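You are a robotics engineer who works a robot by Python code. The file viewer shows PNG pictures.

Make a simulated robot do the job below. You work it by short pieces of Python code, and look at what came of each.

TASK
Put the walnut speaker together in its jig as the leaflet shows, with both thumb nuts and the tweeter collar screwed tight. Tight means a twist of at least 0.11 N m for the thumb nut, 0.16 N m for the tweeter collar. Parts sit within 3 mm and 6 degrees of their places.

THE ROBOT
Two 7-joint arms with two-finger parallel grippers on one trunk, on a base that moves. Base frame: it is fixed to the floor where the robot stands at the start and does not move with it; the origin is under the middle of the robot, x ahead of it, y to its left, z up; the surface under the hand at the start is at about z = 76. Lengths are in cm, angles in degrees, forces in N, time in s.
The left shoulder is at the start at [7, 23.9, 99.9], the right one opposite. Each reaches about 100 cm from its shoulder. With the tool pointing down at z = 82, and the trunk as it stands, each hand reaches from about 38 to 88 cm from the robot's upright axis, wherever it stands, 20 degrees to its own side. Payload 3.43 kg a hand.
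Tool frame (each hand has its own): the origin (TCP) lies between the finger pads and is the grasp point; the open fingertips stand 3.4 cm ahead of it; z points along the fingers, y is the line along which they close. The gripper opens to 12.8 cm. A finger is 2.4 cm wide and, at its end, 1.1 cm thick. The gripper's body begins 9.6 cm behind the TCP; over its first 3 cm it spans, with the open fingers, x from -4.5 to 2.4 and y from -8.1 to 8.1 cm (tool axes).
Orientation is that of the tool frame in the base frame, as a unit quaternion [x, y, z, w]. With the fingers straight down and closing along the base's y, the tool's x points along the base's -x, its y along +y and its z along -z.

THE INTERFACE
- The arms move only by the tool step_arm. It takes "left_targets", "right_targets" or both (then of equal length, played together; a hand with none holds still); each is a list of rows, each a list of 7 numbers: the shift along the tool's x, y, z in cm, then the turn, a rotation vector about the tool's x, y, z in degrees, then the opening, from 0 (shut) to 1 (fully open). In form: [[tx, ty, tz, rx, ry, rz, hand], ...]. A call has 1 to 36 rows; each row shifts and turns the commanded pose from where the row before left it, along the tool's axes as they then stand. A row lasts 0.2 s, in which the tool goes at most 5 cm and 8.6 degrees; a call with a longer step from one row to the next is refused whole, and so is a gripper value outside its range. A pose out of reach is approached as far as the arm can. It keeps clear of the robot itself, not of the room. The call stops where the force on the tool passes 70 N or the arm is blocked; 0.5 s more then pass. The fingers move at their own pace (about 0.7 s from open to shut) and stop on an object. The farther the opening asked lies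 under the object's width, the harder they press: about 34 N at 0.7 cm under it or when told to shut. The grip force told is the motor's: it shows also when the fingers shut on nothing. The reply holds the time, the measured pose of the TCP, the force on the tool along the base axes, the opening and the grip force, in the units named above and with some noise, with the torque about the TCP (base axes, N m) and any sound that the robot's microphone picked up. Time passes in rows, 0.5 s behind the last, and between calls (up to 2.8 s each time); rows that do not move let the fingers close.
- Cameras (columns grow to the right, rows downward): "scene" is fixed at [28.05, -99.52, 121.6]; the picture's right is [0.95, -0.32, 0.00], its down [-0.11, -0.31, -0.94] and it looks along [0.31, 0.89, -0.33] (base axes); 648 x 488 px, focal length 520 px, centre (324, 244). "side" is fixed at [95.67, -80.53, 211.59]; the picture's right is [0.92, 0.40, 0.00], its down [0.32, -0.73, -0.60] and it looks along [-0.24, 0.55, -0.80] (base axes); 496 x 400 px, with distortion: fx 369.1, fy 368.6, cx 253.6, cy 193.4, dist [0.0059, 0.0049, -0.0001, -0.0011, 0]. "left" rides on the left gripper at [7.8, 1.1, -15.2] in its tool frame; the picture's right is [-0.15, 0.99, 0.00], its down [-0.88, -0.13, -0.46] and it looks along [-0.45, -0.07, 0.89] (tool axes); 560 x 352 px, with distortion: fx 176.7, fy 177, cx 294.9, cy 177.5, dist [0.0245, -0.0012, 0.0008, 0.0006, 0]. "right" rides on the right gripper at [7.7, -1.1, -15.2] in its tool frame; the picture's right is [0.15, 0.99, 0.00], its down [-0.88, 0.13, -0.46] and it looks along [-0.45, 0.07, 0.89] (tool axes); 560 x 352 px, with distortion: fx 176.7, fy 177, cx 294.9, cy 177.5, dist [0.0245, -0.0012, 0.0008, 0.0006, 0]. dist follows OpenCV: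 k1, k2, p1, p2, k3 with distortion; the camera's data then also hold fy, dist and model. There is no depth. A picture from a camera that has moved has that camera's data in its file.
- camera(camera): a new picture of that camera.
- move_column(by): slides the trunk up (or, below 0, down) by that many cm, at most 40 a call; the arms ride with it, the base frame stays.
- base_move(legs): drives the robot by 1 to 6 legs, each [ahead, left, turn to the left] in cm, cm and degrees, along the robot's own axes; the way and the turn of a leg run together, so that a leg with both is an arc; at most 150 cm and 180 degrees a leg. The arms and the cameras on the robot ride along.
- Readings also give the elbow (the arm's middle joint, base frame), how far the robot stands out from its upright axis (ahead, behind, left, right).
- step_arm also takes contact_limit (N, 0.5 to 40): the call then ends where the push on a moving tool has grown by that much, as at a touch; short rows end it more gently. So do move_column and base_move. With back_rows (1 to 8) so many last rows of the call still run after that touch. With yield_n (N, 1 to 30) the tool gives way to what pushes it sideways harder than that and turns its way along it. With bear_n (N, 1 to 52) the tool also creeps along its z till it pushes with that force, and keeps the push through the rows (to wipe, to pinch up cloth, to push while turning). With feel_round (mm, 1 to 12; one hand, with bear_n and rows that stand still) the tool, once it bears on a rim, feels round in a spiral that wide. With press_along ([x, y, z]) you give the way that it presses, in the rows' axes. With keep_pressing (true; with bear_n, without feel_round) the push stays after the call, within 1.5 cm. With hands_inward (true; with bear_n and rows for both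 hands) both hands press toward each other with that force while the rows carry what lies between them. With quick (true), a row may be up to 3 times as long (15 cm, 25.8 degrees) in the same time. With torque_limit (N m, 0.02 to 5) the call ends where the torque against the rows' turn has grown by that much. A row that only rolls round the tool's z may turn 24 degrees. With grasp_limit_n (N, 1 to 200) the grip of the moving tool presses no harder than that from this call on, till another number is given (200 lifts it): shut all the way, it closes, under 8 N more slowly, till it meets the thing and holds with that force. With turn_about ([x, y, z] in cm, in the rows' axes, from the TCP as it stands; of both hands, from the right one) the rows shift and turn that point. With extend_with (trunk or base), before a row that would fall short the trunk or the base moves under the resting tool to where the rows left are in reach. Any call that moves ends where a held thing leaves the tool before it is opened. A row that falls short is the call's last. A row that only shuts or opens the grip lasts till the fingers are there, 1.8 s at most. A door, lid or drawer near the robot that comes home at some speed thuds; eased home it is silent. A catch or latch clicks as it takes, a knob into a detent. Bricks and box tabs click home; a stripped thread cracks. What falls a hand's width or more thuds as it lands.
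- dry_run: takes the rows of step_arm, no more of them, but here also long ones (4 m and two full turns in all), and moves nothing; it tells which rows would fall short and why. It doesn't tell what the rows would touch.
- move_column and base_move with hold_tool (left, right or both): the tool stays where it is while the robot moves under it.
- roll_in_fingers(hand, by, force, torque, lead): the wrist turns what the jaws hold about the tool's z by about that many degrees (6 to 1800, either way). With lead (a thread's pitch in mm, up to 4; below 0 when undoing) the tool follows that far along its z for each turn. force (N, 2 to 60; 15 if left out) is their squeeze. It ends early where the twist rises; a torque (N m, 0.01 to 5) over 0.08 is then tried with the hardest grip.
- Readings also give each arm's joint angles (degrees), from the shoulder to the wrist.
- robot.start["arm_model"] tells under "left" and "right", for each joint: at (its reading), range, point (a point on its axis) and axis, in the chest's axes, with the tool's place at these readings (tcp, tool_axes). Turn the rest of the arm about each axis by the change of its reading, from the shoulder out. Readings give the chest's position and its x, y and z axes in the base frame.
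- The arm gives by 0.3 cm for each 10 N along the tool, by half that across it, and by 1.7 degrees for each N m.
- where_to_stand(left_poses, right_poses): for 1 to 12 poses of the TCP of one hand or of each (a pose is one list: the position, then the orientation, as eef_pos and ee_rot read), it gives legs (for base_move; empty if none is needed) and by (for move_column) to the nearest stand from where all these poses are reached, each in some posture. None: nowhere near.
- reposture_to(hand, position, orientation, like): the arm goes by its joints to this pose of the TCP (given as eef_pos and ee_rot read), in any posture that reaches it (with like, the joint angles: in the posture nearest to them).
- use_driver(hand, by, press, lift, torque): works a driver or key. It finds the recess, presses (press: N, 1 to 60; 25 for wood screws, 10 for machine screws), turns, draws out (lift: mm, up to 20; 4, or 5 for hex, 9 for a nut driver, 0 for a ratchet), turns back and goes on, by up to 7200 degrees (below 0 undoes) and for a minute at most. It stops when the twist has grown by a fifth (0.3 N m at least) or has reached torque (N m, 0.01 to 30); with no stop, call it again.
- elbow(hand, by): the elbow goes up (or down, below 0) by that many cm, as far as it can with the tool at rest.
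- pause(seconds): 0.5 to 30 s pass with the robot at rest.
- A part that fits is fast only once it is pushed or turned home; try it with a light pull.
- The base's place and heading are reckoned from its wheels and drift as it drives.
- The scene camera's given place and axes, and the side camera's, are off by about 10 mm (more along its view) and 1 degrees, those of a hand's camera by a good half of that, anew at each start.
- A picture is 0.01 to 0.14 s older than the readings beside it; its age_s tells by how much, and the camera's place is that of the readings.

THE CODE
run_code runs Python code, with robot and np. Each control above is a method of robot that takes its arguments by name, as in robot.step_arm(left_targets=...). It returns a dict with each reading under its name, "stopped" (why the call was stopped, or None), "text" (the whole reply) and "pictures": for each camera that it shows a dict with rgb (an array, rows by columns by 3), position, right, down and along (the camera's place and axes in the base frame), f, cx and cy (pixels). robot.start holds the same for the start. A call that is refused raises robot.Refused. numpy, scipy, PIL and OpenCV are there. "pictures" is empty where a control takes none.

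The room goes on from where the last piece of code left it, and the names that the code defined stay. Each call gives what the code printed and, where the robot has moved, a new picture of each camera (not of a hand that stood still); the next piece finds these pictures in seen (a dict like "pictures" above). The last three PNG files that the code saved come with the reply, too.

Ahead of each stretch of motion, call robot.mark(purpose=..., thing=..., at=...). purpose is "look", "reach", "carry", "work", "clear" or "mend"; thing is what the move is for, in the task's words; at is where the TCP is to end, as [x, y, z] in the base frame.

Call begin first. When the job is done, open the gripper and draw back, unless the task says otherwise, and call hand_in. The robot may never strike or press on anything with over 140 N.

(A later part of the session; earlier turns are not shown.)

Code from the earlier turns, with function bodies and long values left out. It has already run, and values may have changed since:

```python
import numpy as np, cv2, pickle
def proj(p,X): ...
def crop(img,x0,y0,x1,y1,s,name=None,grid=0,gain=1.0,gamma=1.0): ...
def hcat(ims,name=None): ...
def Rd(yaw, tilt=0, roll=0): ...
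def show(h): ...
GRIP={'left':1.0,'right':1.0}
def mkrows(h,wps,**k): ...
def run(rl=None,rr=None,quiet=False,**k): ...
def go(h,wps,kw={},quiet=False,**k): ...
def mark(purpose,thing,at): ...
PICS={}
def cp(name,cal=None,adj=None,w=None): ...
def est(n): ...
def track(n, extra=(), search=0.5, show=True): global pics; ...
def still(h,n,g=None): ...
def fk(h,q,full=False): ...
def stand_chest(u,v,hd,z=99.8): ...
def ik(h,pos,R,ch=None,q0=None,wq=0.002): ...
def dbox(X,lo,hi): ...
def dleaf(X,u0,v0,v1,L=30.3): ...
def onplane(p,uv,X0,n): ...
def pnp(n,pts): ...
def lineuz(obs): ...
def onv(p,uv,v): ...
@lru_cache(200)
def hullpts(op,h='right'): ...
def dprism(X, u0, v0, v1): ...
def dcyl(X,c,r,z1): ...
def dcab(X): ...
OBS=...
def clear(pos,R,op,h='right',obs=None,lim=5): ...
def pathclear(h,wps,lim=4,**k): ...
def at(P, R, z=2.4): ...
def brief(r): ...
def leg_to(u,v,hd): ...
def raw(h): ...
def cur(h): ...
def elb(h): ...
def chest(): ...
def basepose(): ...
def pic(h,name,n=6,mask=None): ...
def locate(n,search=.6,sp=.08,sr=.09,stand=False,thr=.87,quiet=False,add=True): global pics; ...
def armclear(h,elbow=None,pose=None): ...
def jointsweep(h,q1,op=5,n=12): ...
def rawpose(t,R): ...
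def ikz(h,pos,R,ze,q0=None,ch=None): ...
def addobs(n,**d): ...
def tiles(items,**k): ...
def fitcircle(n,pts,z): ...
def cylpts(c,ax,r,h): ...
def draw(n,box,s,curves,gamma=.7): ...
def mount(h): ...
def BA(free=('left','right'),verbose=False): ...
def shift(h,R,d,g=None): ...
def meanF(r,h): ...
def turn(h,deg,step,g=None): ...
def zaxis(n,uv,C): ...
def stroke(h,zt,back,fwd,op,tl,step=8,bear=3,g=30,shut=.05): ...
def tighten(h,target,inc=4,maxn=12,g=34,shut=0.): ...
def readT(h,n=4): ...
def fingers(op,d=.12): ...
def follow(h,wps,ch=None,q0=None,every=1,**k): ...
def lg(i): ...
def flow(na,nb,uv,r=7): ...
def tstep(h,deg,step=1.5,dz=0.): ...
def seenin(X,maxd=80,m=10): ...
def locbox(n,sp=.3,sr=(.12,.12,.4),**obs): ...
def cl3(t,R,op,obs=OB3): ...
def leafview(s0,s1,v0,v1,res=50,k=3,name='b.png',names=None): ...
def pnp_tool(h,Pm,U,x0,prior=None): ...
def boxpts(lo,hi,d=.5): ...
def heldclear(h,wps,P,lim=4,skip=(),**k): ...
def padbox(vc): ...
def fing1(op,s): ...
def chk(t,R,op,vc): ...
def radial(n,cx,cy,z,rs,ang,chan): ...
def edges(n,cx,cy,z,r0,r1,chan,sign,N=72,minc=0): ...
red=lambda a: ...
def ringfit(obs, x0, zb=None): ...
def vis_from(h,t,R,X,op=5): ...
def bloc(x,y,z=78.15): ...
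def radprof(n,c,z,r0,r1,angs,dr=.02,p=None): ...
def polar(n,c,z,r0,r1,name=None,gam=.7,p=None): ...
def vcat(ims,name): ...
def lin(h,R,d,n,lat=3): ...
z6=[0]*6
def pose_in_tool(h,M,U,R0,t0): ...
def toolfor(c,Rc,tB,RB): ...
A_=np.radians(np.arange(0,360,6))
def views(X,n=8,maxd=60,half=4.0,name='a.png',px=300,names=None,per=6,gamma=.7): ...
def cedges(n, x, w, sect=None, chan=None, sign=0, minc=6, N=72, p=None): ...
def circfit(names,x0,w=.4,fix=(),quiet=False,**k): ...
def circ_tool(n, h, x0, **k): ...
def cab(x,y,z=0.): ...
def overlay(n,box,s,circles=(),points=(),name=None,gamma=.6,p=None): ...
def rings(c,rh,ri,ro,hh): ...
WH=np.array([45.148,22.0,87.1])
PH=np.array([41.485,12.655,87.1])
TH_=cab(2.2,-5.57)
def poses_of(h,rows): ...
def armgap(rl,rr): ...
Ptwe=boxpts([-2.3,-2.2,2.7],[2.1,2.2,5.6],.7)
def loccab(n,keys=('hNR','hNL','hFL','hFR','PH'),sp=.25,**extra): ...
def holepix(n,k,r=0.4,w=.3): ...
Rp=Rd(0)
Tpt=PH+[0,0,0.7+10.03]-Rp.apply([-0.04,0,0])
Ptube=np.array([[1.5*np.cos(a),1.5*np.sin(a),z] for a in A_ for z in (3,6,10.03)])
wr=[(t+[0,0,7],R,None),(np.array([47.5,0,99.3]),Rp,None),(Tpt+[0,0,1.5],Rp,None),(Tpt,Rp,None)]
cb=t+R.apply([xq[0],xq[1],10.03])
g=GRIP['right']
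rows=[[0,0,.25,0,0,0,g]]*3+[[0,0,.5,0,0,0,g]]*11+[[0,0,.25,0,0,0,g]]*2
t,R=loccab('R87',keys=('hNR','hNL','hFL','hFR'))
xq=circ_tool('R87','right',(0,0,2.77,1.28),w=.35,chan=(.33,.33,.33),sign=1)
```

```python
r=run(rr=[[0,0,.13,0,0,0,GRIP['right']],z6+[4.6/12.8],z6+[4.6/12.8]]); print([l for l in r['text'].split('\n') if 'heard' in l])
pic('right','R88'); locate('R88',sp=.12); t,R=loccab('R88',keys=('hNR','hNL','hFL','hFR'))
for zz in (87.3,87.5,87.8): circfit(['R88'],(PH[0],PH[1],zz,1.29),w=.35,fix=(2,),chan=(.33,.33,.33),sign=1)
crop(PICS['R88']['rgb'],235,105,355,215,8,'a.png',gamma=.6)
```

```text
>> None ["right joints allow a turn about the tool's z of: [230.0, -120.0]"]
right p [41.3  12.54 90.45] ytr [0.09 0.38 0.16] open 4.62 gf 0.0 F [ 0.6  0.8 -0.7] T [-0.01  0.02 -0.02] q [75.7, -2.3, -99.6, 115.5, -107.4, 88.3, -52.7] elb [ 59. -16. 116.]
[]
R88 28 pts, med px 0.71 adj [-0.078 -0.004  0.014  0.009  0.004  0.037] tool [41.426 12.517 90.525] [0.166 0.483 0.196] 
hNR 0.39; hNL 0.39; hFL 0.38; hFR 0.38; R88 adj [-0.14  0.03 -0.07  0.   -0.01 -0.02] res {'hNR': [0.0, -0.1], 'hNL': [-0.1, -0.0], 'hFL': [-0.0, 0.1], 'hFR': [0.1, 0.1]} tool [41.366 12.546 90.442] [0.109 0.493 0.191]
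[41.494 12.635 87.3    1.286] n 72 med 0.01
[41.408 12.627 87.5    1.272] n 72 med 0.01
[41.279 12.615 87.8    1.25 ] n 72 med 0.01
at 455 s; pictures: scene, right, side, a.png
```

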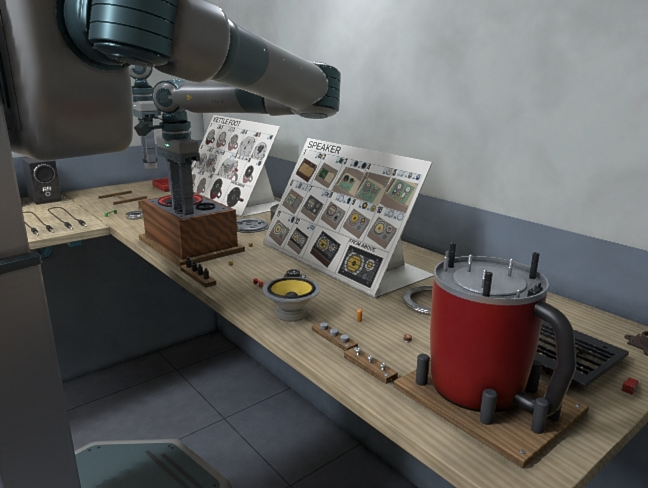

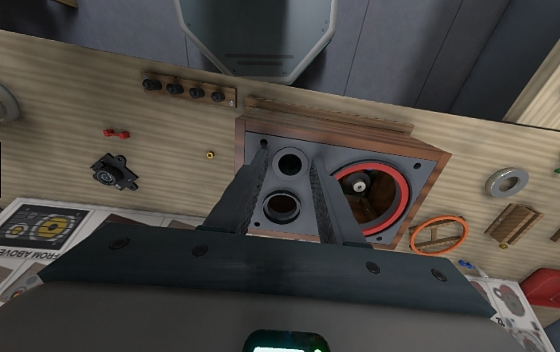

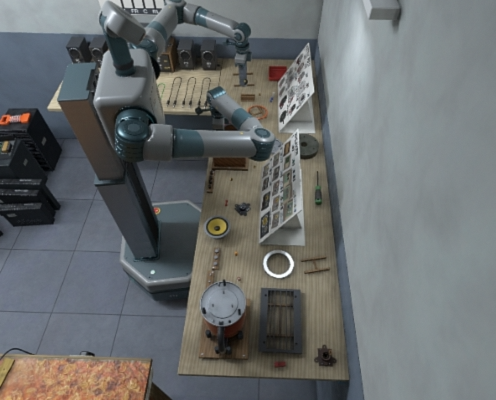

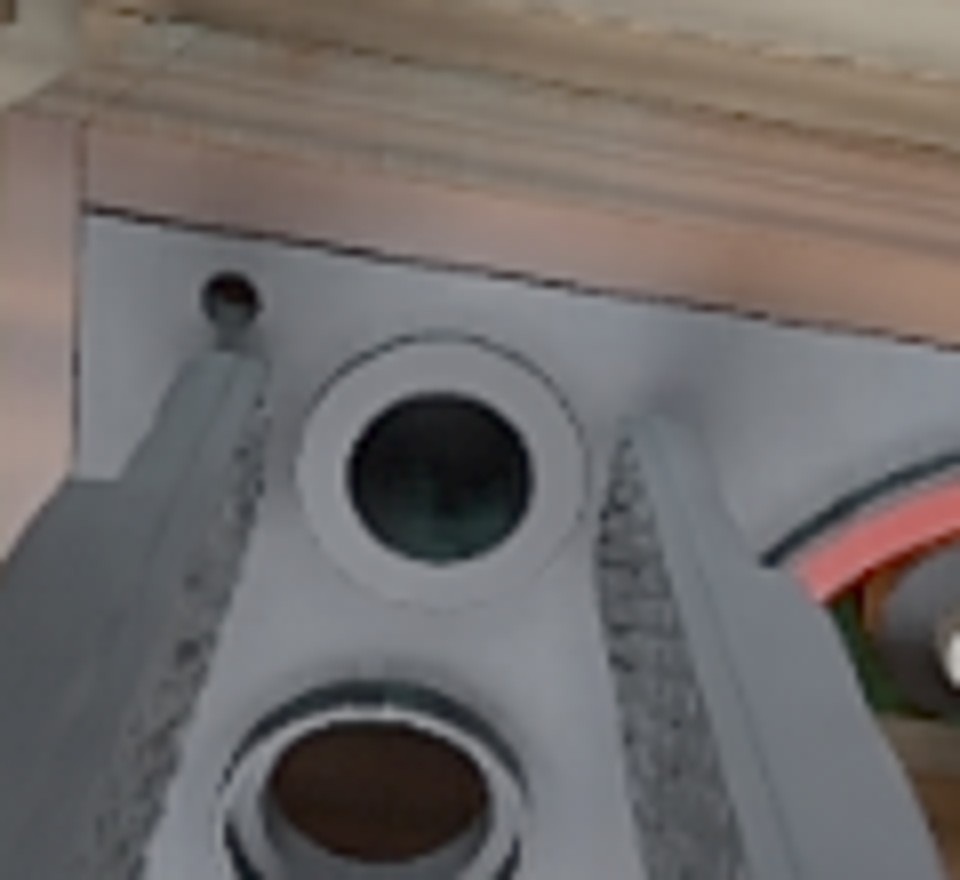

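```python
t,R=cur('right'); mark('work','port tube',[41.45,12.6,90.7])
r=run(rr=[[-0.06,0.06,-0.7,0,0,0,4.6/12.8],z6+[2.7/12.8]],quiet=True); show('right')
r=run(rr=still('right',5),bear_n=12); print([l for l in r['text'].split('\n') if 'heard' in l or 'mean' in l])
```

```text
right p [41.45 12.67 91.13] ytr [0.09 0.36 0.05] open 2.74 gf 0.1 F [ 0.7 -0.1  0.2] T [ 0.03 -0.   -0.01] q [76.4, -2.3, -98.9, 115.5, -106.4, 88.7, -52.9] elb [ 59. -17. 117.]
>> None ["right joints allow a turn about the tool's z of: [230.0, -120.0]", 'heard: snap']
right p [41.51 12.57 90.68] ytr [0.09 0.36 0.05] open 2.74 gf 0.1 F [ 0.8 -0.6 13.5] T [-0.05  0.02  0.01] q [76.0, -2.3, -99.3, 115.1, -106.9, 88.3, -53.2] elb [ 59. -17. 116.]
['left_mean force: [0.19, 0.08, -1.05]', 'right_mean force: [0.91, -0.48, 8.15]', 'heard: snap']
at 458 s; pictures: scene, right, side
```

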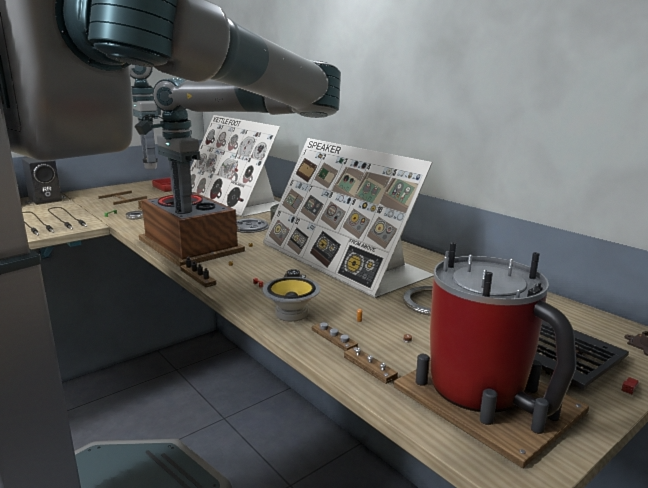

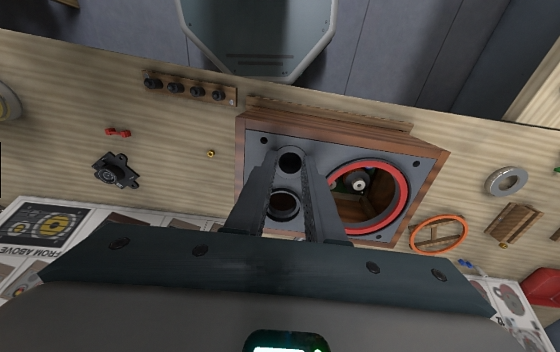

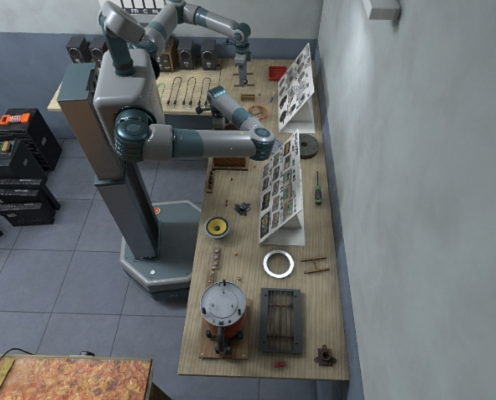

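```python
t,R=cur('right'); Tg=np.array([WH[0]+0.05,WH[1],87.4+3.4])
mark('work','gasket',Tg)
wr=[(t+[0,0,1.6],R,None),(np.array([44,19,92.8]),Rd(0),8.1/12.8),(Tg+[0,0,0.9],Rd(0),None)]
rows=[[0,0,-0.5,0,0,0,GRIP['right']]]
r=run(rr=rows+mkrows('right',wr,rad=1.5,start=(t+[0,0,0.1],R)))
pic('right','R89'); locate('R89',sp=.12); t,R=loccab('R89',keys=('hNR','hNL','hFL','hFR'))
crop(PICS['R89']['rgb'],215,95,365,220,8,'a.png',gamma=.6)
```

```text
>> None ["right joints allow a turn about the tool's z of: [250.0, -110.0]"]
right p [45.39 22.03 91.94] ytr [-0.02 -0.    0.  ] open 8.14 gf 0.0 F [ 0.5  0.1 -0.6] T [ 0.01 -0.01  0.01] q [77.5, -11.4, -96.5, 95.4, -102.7, 87.2, -64.1] elb [ 57. -10. 118.]
R89 41 pts, med px 0.30 adj [-0.117  0.031 -0.089 -0.055 -0.016  0.054] tool [45.429 21.967 91.863] [0.132 0.01  0.007] 
hNR 0.38; hNL 0.39; hFL 0.38; hFR 0.37; R89 adj [-0.17  0.02 -0.14  0.01  0.01  0.  ] res {'hNR': [0.0, -0.1], 'hNL': [-0.1, -0.0], 'hFL': [0.0, 0.1], 'hFR': [0.1, 0.0]} tool [45.366 21.966 91.812] [ 0.081 -0.02   0.072]
at 459 s; pictures: scene, right, side, a.png
```

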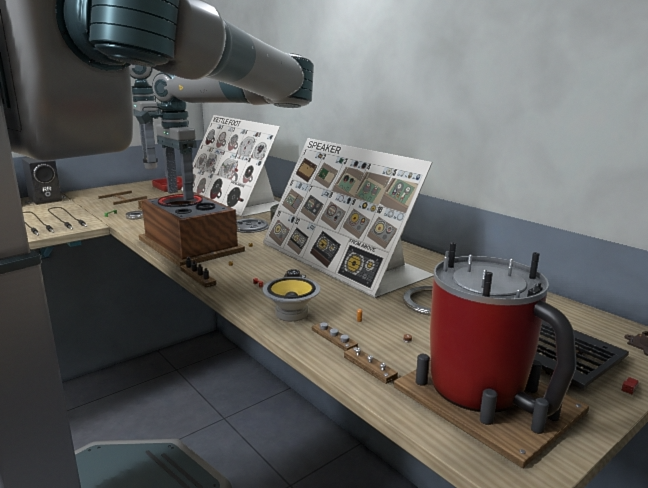

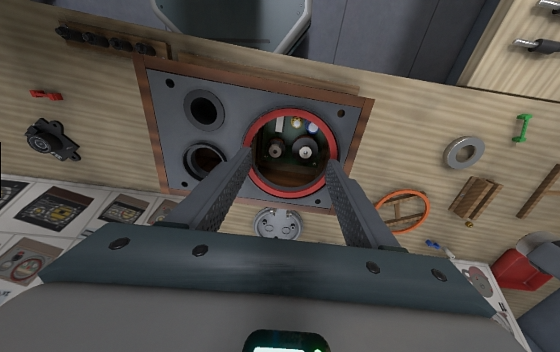

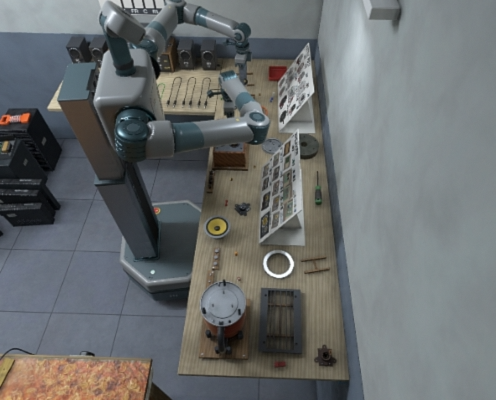

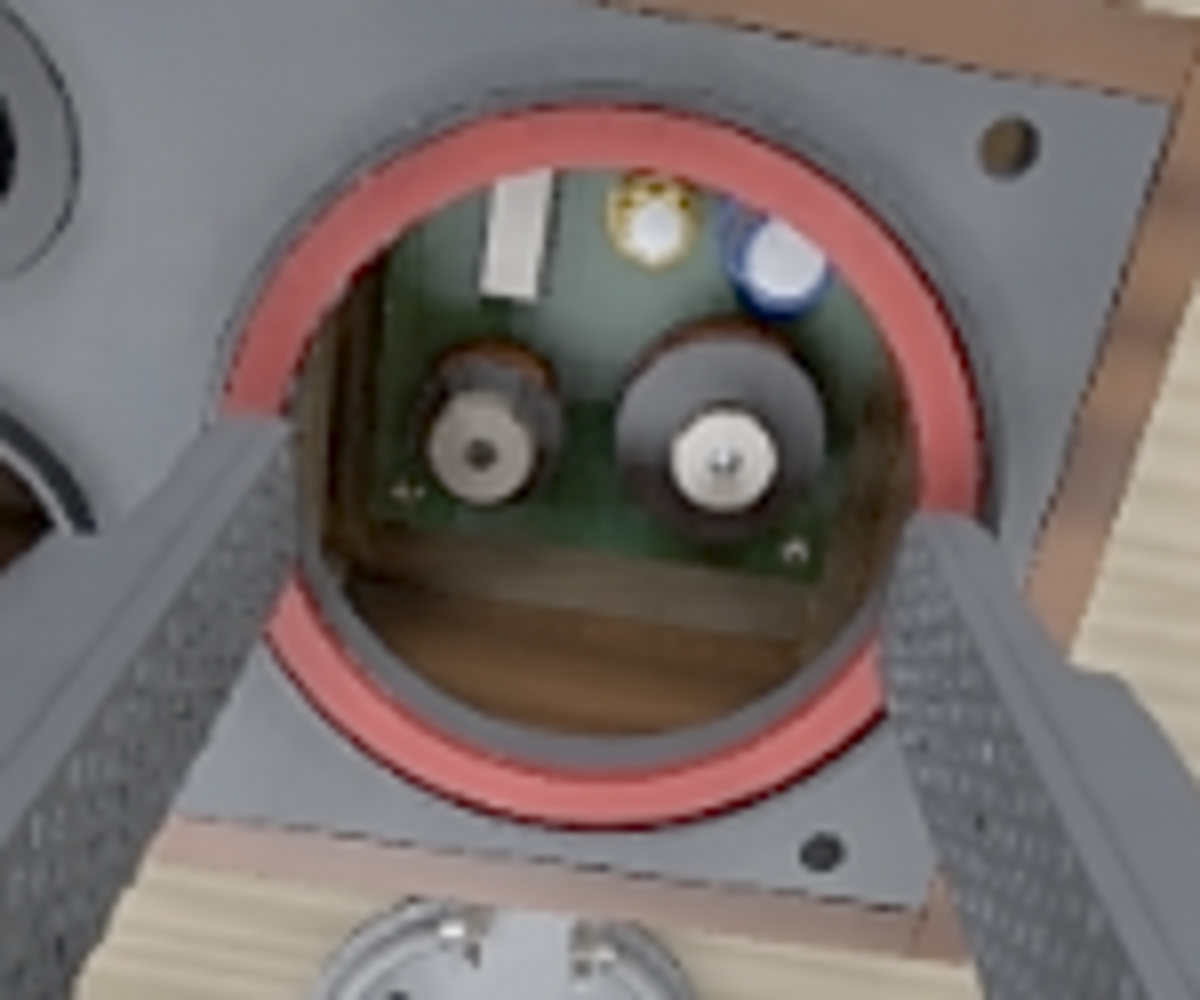

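```python
R=cur('right')[1]
r=run(rr=[shift('right',R,np.array([-0.17,0.02,-0.4]))]+still('right',5),bear_n=12); print([l for l in r['text'].split('\n') if 'heard' in l or 'mean' in l])
pic('right','R90'); locate('R90',sp=.12); t,R=loccab('R90',keys=('hNR','hNL','hFL','hFR'))
crop(PICS['R90']['rgb'],215,95,365,220,8,'a.png',gamma=.6)
```

```text
>> None ["right joints allow a turn about the tool's z of: [250.0, -110.0]"]
right p [45.   22.12 90.8 ] ytr [-0.02 -0.    0.  ] open 8.14 gf 0.0 F [-0.8 -0.9 13.4] T [-0.16 -0.04 -0.01] q [76.7, -11.7, -97.4, 94.9, -103.5, 86.5, -64.2] elb [ 57. -10. 117.]
['left_mean force: [-0.12, 0.07, -0.79]', 'right_mean force: [0.08, -0.57, 9.86]']
R90 36 pts, med px 0.34 adj [-0.103 -0.035 -0.022 -0.022  0.033 -0.031] tool [45.128 22.    90.842] [0.158 0.103 0.018] 
hNR 0.38; hNL 0.39; hFL 0.38; hFR 0.37; R90 adj [-0.17 -0.01 -0.09  0.    0.02 -0.08] res {'hNR': [-0.0, -0.1], 'hNL': [-0.0, 0.0], 'hFL': [-0.0, 0.0], 'hFR': [0.1, 0.0]} tool [45.064 22.022 90.782] [0.108 0.117 0.044]
at 461 s; pictures: scene, right, side, a.png
```

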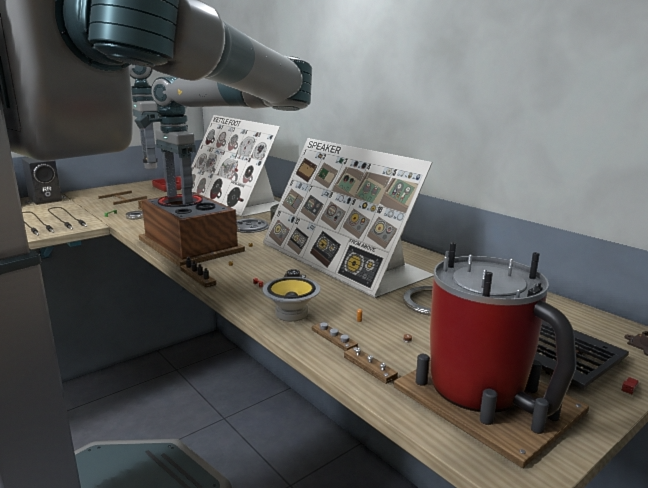

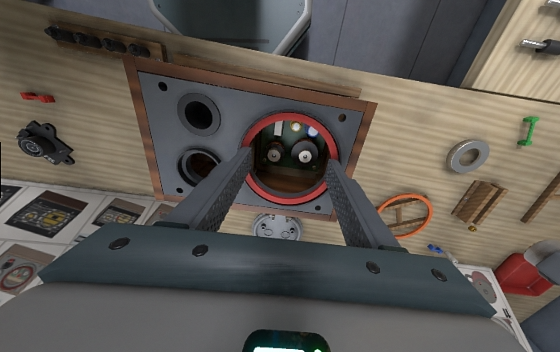

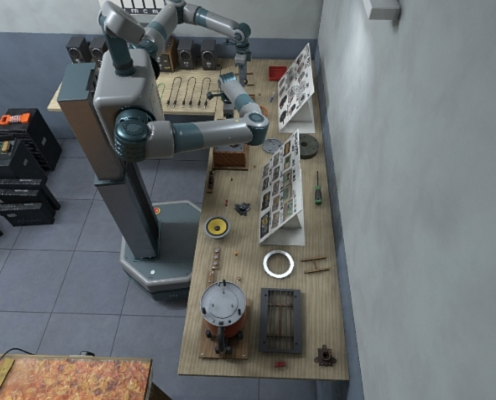

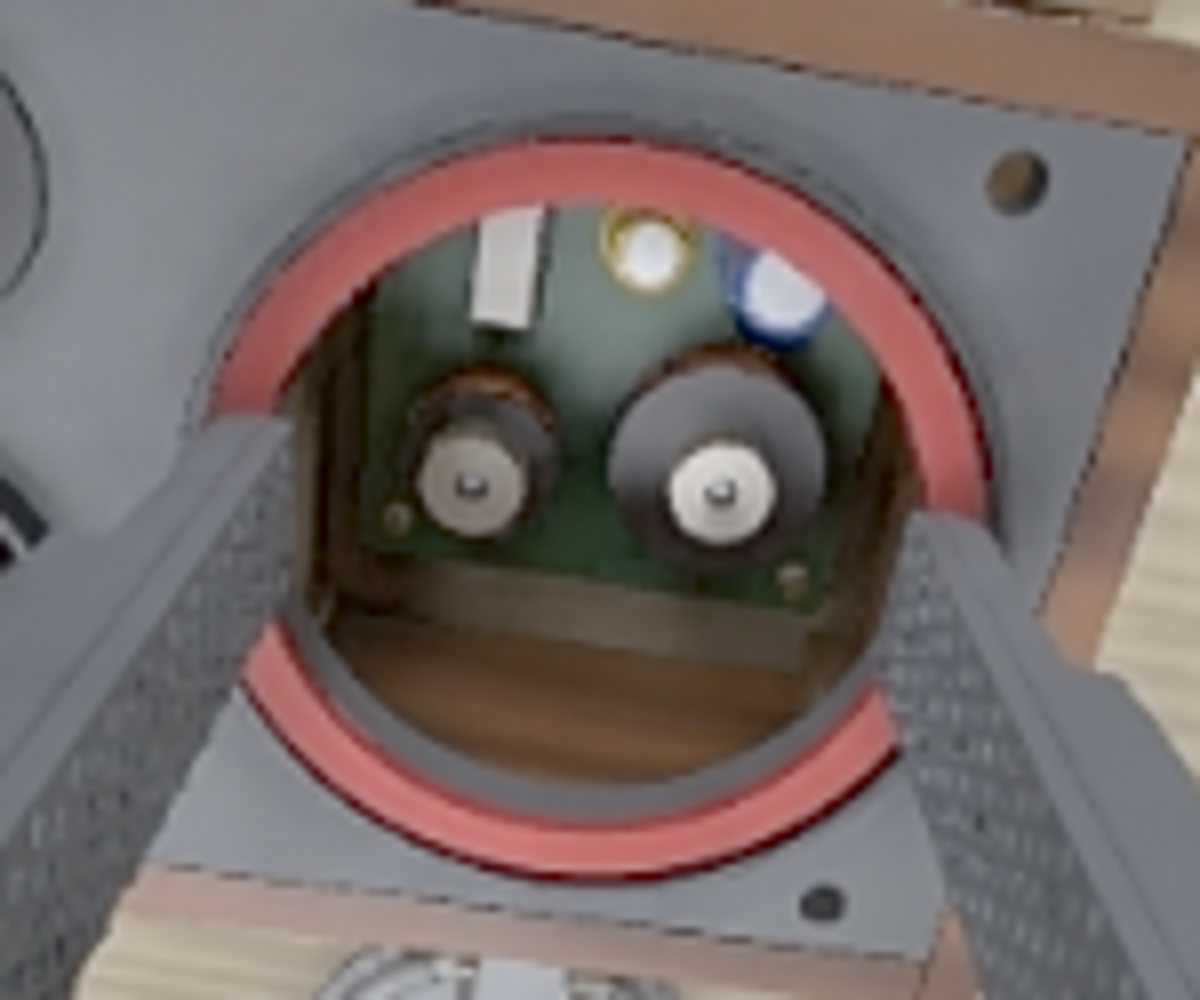

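```python
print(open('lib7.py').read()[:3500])
Pwf=np.array([42.5,-30.0,81.53-0.6+3.4])
for y in (0,30,-30,60,-60,90):
    print(y,clear(Pwf,Rd(y),12.6,h='right',obs={k:v for k,v in OBS.items() if k!='woofer'}), ik('right',Pwf,Rd(y)))
```

```text
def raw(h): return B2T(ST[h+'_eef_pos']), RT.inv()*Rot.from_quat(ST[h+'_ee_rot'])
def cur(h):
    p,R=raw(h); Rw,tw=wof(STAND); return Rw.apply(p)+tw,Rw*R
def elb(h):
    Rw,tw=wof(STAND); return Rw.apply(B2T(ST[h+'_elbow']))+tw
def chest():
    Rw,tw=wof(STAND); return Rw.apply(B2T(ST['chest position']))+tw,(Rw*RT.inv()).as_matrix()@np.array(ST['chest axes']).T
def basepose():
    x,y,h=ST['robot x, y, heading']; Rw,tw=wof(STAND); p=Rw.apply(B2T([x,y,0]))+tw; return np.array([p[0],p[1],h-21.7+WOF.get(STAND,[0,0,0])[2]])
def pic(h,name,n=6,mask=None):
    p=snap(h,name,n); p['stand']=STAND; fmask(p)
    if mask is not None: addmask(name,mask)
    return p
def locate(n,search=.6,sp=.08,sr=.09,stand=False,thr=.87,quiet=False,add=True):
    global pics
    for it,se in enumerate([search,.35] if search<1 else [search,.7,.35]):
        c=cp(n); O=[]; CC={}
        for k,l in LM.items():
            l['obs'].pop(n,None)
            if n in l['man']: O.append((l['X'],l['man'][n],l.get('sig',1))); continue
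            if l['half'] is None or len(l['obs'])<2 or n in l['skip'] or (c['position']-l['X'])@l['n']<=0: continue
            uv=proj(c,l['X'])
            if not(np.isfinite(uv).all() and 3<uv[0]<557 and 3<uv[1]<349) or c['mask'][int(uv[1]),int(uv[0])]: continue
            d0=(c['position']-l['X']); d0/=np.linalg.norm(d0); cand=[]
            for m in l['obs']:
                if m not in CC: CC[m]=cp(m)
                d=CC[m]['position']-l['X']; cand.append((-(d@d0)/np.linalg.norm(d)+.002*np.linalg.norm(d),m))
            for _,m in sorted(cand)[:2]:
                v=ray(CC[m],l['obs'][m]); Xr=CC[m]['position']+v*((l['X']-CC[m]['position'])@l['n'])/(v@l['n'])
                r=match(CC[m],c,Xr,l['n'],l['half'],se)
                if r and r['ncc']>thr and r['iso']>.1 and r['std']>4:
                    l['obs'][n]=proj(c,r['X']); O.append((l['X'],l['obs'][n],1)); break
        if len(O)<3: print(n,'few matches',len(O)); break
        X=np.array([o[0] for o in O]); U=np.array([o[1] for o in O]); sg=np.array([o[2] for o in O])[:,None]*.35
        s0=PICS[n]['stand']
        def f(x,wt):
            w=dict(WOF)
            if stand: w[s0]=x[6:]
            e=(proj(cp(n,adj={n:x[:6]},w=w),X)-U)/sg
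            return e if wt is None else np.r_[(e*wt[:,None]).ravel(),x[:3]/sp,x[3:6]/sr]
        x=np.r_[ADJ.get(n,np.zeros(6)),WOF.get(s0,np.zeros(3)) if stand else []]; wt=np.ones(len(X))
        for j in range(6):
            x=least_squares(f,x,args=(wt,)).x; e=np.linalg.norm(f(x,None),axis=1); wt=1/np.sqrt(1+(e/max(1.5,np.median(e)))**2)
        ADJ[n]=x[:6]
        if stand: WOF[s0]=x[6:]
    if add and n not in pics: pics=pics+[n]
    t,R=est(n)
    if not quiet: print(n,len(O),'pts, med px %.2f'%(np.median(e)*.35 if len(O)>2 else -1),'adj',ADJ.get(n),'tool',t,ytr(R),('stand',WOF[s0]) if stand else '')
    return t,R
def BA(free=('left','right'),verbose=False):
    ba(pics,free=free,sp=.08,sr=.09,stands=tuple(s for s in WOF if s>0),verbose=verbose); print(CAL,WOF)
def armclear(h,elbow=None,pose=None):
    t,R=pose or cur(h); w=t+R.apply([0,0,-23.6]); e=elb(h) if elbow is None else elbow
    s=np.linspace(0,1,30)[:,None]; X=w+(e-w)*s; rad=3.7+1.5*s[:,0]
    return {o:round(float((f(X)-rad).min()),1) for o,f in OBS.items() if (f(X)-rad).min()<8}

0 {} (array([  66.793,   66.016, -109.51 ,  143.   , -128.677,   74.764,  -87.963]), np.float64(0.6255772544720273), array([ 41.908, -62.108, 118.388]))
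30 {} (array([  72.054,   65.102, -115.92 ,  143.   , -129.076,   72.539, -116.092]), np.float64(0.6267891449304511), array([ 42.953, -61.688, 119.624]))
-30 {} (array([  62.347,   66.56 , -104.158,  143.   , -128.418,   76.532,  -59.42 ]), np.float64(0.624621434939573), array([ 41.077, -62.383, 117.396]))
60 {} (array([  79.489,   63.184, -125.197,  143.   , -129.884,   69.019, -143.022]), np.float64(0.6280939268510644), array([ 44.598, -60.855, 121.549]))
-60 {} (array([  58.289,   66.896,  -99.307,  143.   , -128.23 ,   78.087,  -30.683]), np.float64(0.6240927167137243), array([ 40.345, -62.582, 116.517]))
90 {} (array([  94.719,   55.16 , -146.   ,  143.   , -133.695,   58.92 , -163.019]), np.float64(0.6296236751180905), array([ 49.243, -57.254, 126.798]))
at 461 s; pictures: none, as the robot has not moved
```

```python
t,R=cur('right'); mark('clear','gasket',t+[0,0,9])
r=robot.move_column(by=9); 
try: brief(r)
except Exception as e: print('brief',e)
print(r['text'])
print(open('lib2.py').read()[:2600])
```

```text
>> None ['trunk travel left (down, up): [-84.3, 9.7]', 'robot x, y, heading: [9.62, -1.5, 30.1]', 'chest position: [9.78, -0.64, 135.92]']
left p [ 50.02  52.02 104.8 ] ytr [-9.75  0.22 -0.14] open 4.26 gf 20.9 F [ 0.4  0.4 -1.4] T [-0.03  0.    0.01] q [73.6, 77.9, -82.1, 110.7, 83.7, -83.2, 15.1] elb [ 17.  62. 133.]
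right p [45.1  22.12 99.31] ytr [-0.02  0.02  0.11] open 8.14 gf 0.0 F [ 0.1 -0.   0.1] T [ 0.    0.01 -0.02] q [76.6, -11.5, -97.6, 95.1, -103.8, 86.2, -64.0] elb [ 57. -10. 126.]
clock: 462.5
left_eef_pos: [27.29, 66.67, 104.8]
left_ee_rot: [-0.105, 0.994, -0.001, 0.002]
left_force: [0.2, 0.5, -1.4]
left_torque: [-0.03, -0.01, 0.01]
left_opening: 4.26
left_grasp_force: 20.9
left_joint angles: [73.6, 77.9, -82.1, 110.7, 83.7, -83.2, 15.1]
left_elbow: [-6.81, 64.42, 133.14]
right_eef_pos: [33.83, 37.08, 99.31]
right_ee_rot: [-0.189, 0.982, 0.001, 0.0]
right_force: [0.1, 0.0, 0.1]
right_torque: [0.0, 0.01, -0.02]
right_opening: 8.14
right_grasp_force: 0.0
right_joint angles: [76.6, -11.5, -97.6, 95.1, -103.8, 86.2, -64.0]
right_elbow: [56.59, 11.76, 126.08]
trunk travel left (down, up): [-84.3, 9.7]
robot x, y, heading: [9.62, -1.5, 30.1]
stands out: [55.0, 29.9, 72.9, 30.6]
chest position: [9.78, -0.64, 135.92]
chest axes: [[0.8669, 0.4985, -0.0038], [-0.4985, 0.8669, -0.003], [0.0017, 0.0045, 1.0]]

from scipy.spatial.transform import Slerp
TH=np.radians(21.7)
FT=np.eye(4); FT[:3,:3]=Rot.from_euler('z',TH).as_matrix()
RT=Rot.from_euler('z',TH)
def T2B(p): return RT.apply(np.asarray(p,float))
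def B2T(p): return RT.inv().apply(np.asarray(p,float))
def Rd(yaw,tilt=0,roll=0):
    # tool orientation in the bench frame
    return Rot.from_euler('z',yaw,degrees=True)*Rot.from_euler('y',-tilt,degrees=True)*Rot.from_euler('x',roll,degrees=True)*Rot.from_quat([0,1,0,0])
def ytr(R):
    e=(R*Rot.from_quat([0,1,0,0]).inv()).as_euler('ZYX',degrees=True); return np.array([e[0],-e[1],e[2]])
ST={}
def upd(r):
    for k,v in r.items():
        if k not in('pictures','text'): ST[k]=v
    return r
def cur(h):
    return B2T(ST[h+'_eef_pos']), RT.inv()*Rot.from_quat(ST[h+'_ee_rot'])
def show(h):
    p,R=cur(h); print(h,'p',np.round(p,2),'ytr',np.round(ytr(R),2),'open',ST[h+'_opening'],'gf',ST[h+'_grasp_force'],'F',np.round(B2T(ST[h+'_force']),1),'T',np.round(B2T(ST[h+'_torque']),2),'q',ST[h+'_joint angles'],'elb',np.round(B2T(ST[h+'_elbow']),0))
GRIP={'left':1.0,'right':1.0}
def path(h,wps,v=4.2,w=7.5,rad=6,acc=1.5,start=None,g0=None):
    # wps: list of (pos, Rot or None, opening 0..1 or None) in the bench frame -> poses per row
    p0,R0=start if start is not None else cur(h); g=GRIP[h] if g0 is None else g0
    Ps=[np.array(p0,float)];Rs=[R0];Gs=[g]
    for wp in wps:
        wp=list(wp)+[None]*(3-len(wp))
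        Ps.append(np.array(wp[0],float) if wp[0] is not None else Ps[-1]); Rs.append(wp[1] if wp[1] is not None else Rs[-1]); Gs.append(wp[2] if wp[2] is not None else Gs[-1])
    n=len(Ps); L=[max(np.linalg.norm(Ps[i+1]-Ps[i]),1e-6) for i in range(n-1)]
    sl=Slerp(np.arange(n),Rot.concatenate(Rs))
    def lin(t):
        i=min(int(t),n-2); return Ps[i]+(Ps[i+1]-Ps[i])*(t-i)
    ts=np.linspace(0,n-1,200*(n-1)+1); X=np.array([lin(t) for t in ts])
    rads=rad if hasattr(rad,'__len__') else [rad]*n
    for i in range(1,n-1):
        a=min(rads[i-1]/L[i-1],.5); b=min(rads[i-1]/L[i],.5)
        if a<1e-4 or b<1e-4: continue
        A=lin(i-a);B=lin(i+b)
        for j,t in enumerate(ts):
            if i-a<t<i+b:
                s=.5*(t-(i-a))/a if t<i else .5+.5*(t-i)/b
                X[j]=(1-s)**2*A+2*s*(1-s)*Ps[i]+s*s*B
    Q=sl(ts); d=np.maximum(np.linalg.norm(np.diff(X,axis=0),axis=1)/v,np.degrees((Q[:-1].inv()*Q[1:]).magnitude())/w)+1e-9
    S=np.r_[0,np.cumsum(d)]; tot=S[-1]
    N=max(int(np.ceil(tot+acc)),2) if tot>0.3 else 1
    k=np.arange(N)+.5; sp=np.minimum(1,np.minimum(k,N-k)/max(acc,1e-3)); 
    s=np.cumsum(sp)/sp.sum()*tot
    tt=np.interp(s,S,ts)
at 462 s; pictures: scene, right, left, side
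```

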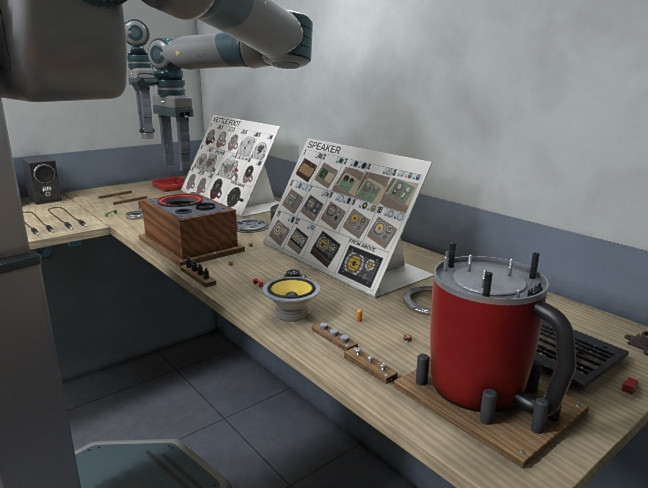

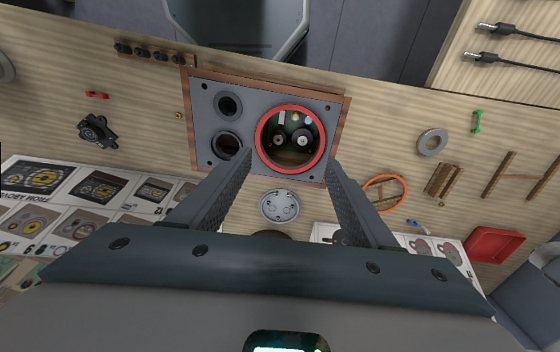

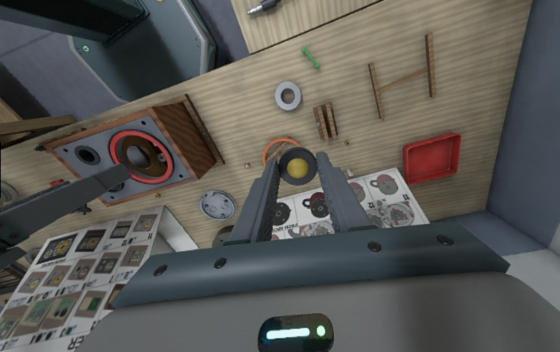

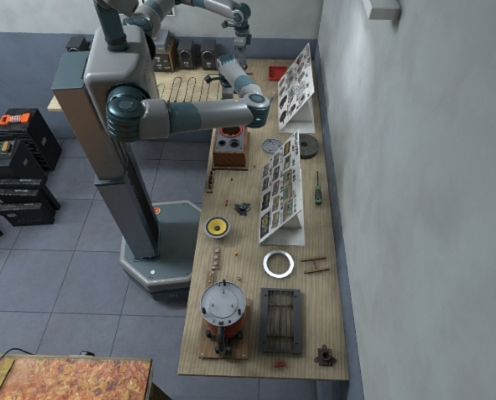

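```python
Rtw=Rd(0); Ttw=TH_+[0,0,0.8+0.35+5.6]-Rtw.apply([-0.125,0,0])
wr=[(np.array([46,-5,95.]),Rd(0),10.5/12.8),(Pwf+[0.5,1.5,7],Rd(0),1.0),(Pwf+[0,0,2.5],Rd(0),1.0)]
wl=[(np.array([48.5,27,99.]),Rd(-3),None),(Ttw+[0,0.5,3],Rtw,None),(Ttw,Rtw,None)]
print(pathclear('right',wr,rad=4),pathclear('left',wl,rad=4),heldclear('left',wl,Ptwe,rad=4))
follow('right',wr,rad=4,every=4); follow('left',wl,rad=4,every=4)
rr=mkrows('right',wr,rad=4); rl=still('left',2)+mkrows('left',wl,rad=4); print(len(rl),len(rr),armgap(rl,rr))
```

```text
{'woofer': (1.0, 'finger', [42.0, -30.0, 87.0])} {'cab': (3.9, 'finger', [47.0, 12.0, 94.0])} {'cab': (2.5, [47.0, 12.0, 94.0])}
0 [45. 21. 99.] [  76.  -10.  -98.   97. -104.   86.  -64.] e0.0 [ 57. -11. 126.] {}
4 [46.  5. 97.] [  75.   10. -103.  120. -110.   84.  -59.] e0.0 [ 60. -26. 124.] {}
8 [ 45. -11.  94.] [  74.   33. -110.  136. -120.   81.  -64.] e0.0 [ 57. -42. 124.] {}
12 [ 43. -27.  91.] [  73.   59. -119.  142. -132.   72.  -79.] e0.0 [ 47. -59. 127.] {}
14 [ 42. -30.  87.] [  68.   62. -122.  137. -138.   67.  -83.] e0.0 [ 44. -60. 126.] {}
0 [ 50.  51. 105.] [ 73.  77. -82. 111.  83. -83.  17.] e0.0 [ 19.  63. 133.] {}
4 [ 49.  35. 101.] [ 69.  65. -85. 126.  75. -84.  48.] e0.0 [ 27.  60. 129.] {}
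8 [48. 20. 98.] [ 66.  44. -87. 131.  67. -91.  77.] e0.0 [ 38.  52. 122.] {}
11 [47. 12. 94.] [ 61.  34. -90. 128.  61. -92.  86.] e0.0 [ 42.  46. 118.] {}
14 15 (np.float64(14.9), 0, 15)
at 462 s; pictures: none, as the robot has not moved
```

```python
wr=[(np.array([48,-5,94.5]),Rd(0),10.5/12.8),(np.array([45.5,-26,90]),Rd(0),1.0),(Pwf+[0,0,2.4],Rd(0),1.0)]
print(pathclear('right',wr,rad=3)); follow('right',wr,rad=3,every=3)
rr=mkrows('right',wr,rad=3); print(armgap(rl,rr))
mark('carry','tweeter',Ttw-[0,0,2.8])
r=run(rl=rl,rr=rr)
pic('right','R91'); locate('R91',sp=.15); pic('left','L41'); locate('L41',sp=.15)
t,R=loccab('L41',keys=('hNR','hNL','hFL','hFR'))
xt=circ_tool('L41','left',(0,0,2.75,1.18),sect=[(180,110)],chan=(1,1,-2),sign=-1)
cb=t+R.apply([xt[0],xt[1],5.6]); print('tweeter bottom',cb,'hole',TH_)
overlay('L41',(265,125,330,195),14,[(*cb,1.75),(*TH_,1.83),(TH_[0],TH_[1],87.9,2.42)],name='a.png')
xw=circfit(['R91'],(42.5,-30,81.58,3.81),w=.6,fix=(2,),chan=(1,1,-2),sign=-1)
overlay('R91',(225,100,360,205),9,[xw,(xw[0],xw[1],81.53,5.42)],name='b.png')
```

```text
{'woofer': (0.9, 'finger', [42.0, -30.0, 87.0])}
0 [45. 21. 99.] [  76.  -10.  -98.   97. -104.   86.  -64.] e0.0 [ 57. -11. 126.] {}
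3 [47.  9. 97.] [  76.    5. -101.  114. -108.   85.  -61.] e0.0 [ 60. -22. 125.] {}
6 [48. -3. 95.] [  75.   21. -105.  126. -114.   82.  -64.] e0.0 [ 60. -34. 125.] {}
9 [ 47. -15.  92.] [  73.   38. -111.  135. -122.   78.  -70.] e0.0 [ 56. -46. 125.] {}
12 [ 45. -26.  90.] [  71.   56. -118.  138. -131.   71.  -81.] e0.0 [ 48. -57. 126.] {}
14 [ 42. -30.  87.] [  67.   62. -121.  137. -138.   67.  -83.] e0.0 [ 44. -60. 126.] {}
(np.float64(14.9), 0, 15)
>> None ["left joints allow a turn about the tool's z of: [280.0, -100.0]", "right joints allow a turn about the tool's z of: [310.0, -100.0]"]
left p [47.02 12.47 94.  ] ytr [-0.13 -0.11  0.02] open 4.26 gf 20.5 F [-0.6 -0.1 -0.5] T [-0.01  0.    0.02] q [60.2, 33.9, -89.2, 128.0, 60.6, -92.6, 85.0] elb [ 41.  45. 118.]
right p [ 42.43 -30.27  86.57] ytr [ 0.1  -0.45  0.09] open 12.81 gf 0.0 F [ 0.2 -0.9 -0.9] T [-0.01 -0.02  0.02] q [66.0, 61.8, -120.2, 136.9, -138.5, 67.4, -83.4] elb [ 44. -61. 126.]
R91 few matches 0
R91 0 pts, med px -1.00 adj None tool [ 42.518 -30.322  86.689] [ 0.334 -0.151 -0.041] 
L41 41 pts, med px 0.33 adj [ 0.185  0.004  0.086 -0.1   -0.087  0.001] tool [47.18  12.376 93.931] [-0.198  0.114 -0.002] 
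hNR 0.36; hNL 0.37; hFL 0.37; L41 adj [ 0.15 -0.05  0.04  0.   -0.02 -0.08] res {'hNR': [0.1, 0.0], 'hNL': [-0.0, -0.1], 'hFL': [-0.1, 0.1]} tool [47.13  12.342 93.869] [-0.275  0.043  0.097]
L41 tool circle [-0.148  0.022  2.75   1.175] n 44 med 0.007
tweeter bottom [47.283 12.373 88.269] hole [47.287 12.45  87.1  ]
[ 42.489 -29.936  81.58    3.827] n 72 med 0.01
at 467 s; pictures: scene, right, left, side, a.png, b.png
```

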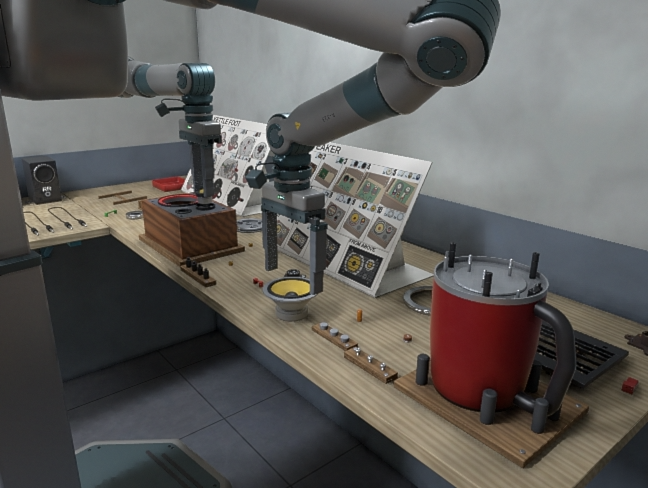

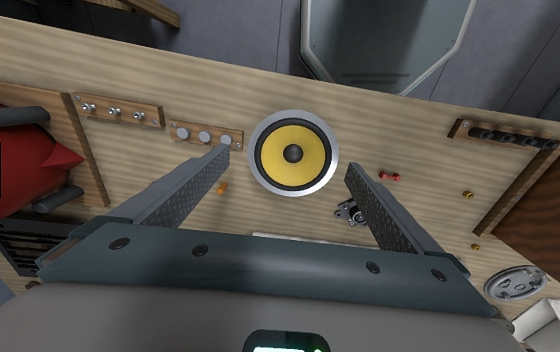

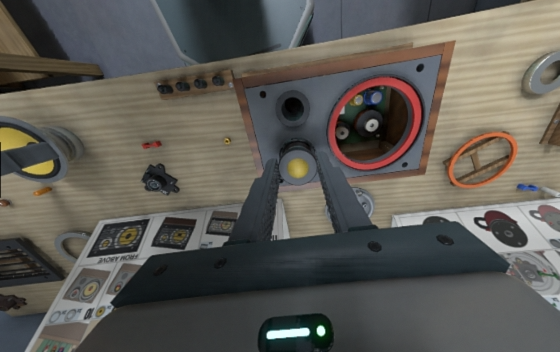

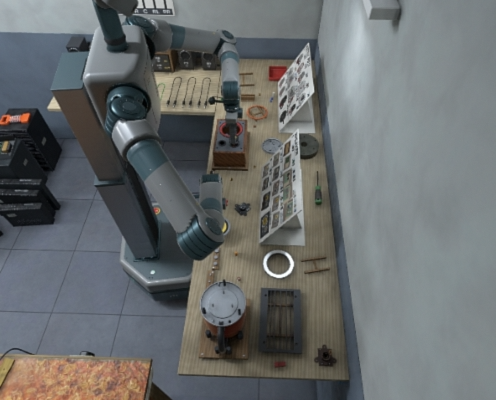

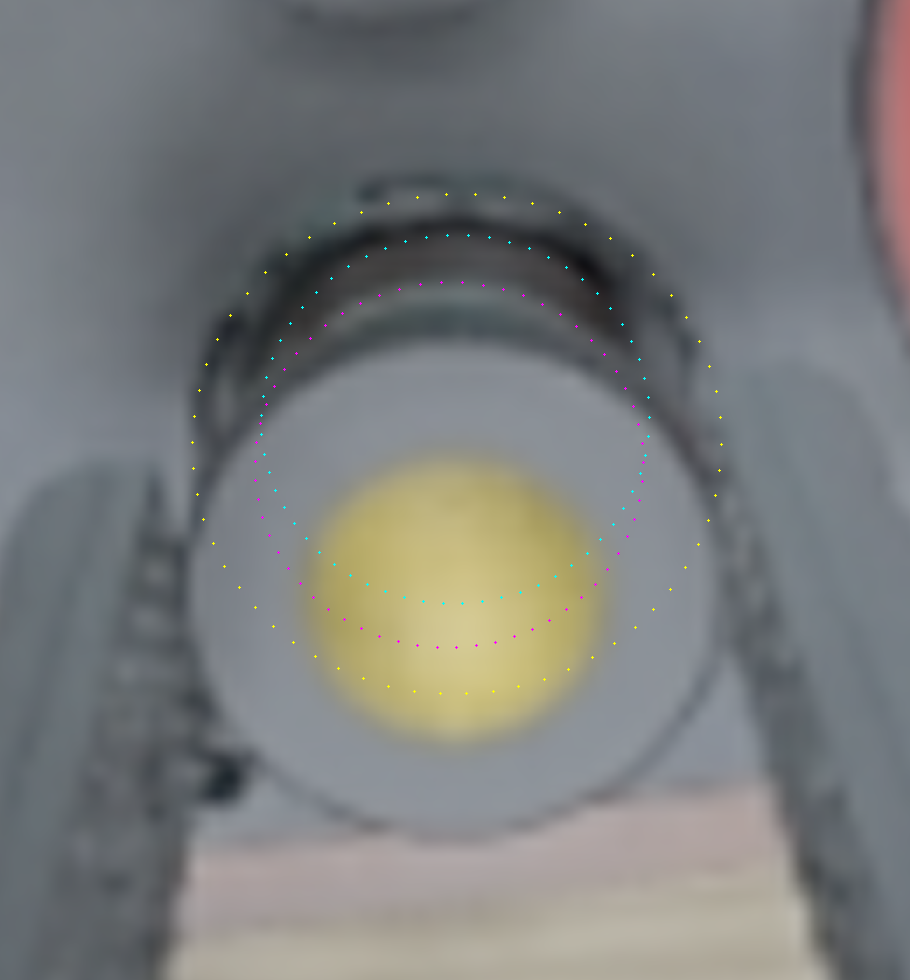

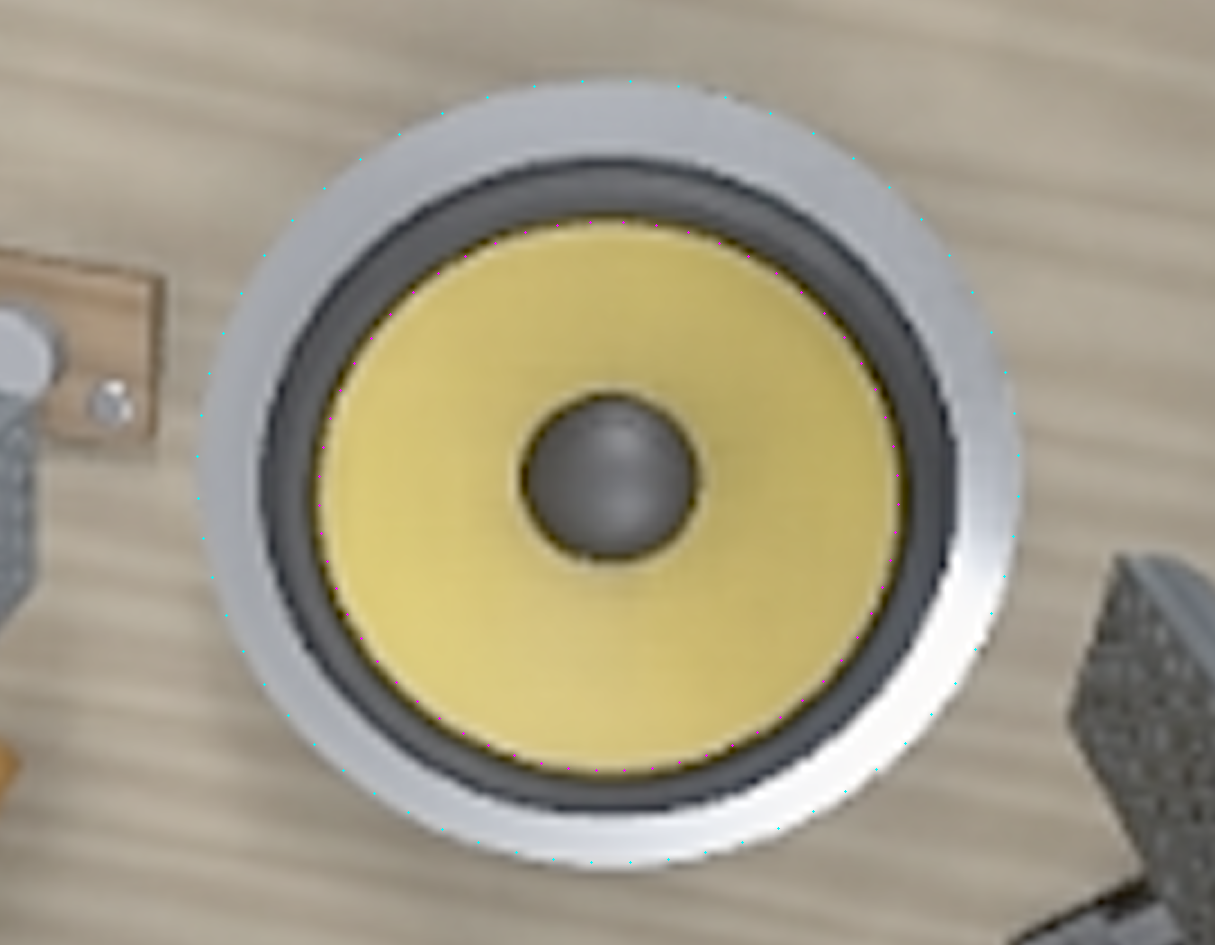

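```python
ims=[]
for n in ['R88','R79','R90']:
    c=proj(cp(n),TH_); ims.append(overlay(n,(c[0]-30,c[1]-27,c[0]+30,c[1]+27),10,rings(TH_,1.83,2.25,2.42,.8)[:5]))
hcat(ims,'a.png')
for n in ['R88','R79','R90','R87']:
    circfit([n],(TH_[0],TH_[1],87.9,2.42),w=.15,fix=(2,))
circfit(['R88','R79','R90','R87','L36','L37'],(TH_[0],TH_[1],87.1,1.83),w=.2,fix=(2,),sect=[(0,80)],chan=(.33,.33,.33),sign=1,minc=2)
```

```text
[47.147 12.426 87.9    2.292] n 50 med 0.015
[47.143 12.428 87.9    2.311] n 37 med 0.031
[47.1   12.405 87.9    2.257] n 30 med 0.032
[47.161 12.418 87.9    2.316] n 46 med 0.015
[47.275 12.439 87.1    1.845] n 116 med 0.018
at 467 s; pictures: a.png
```

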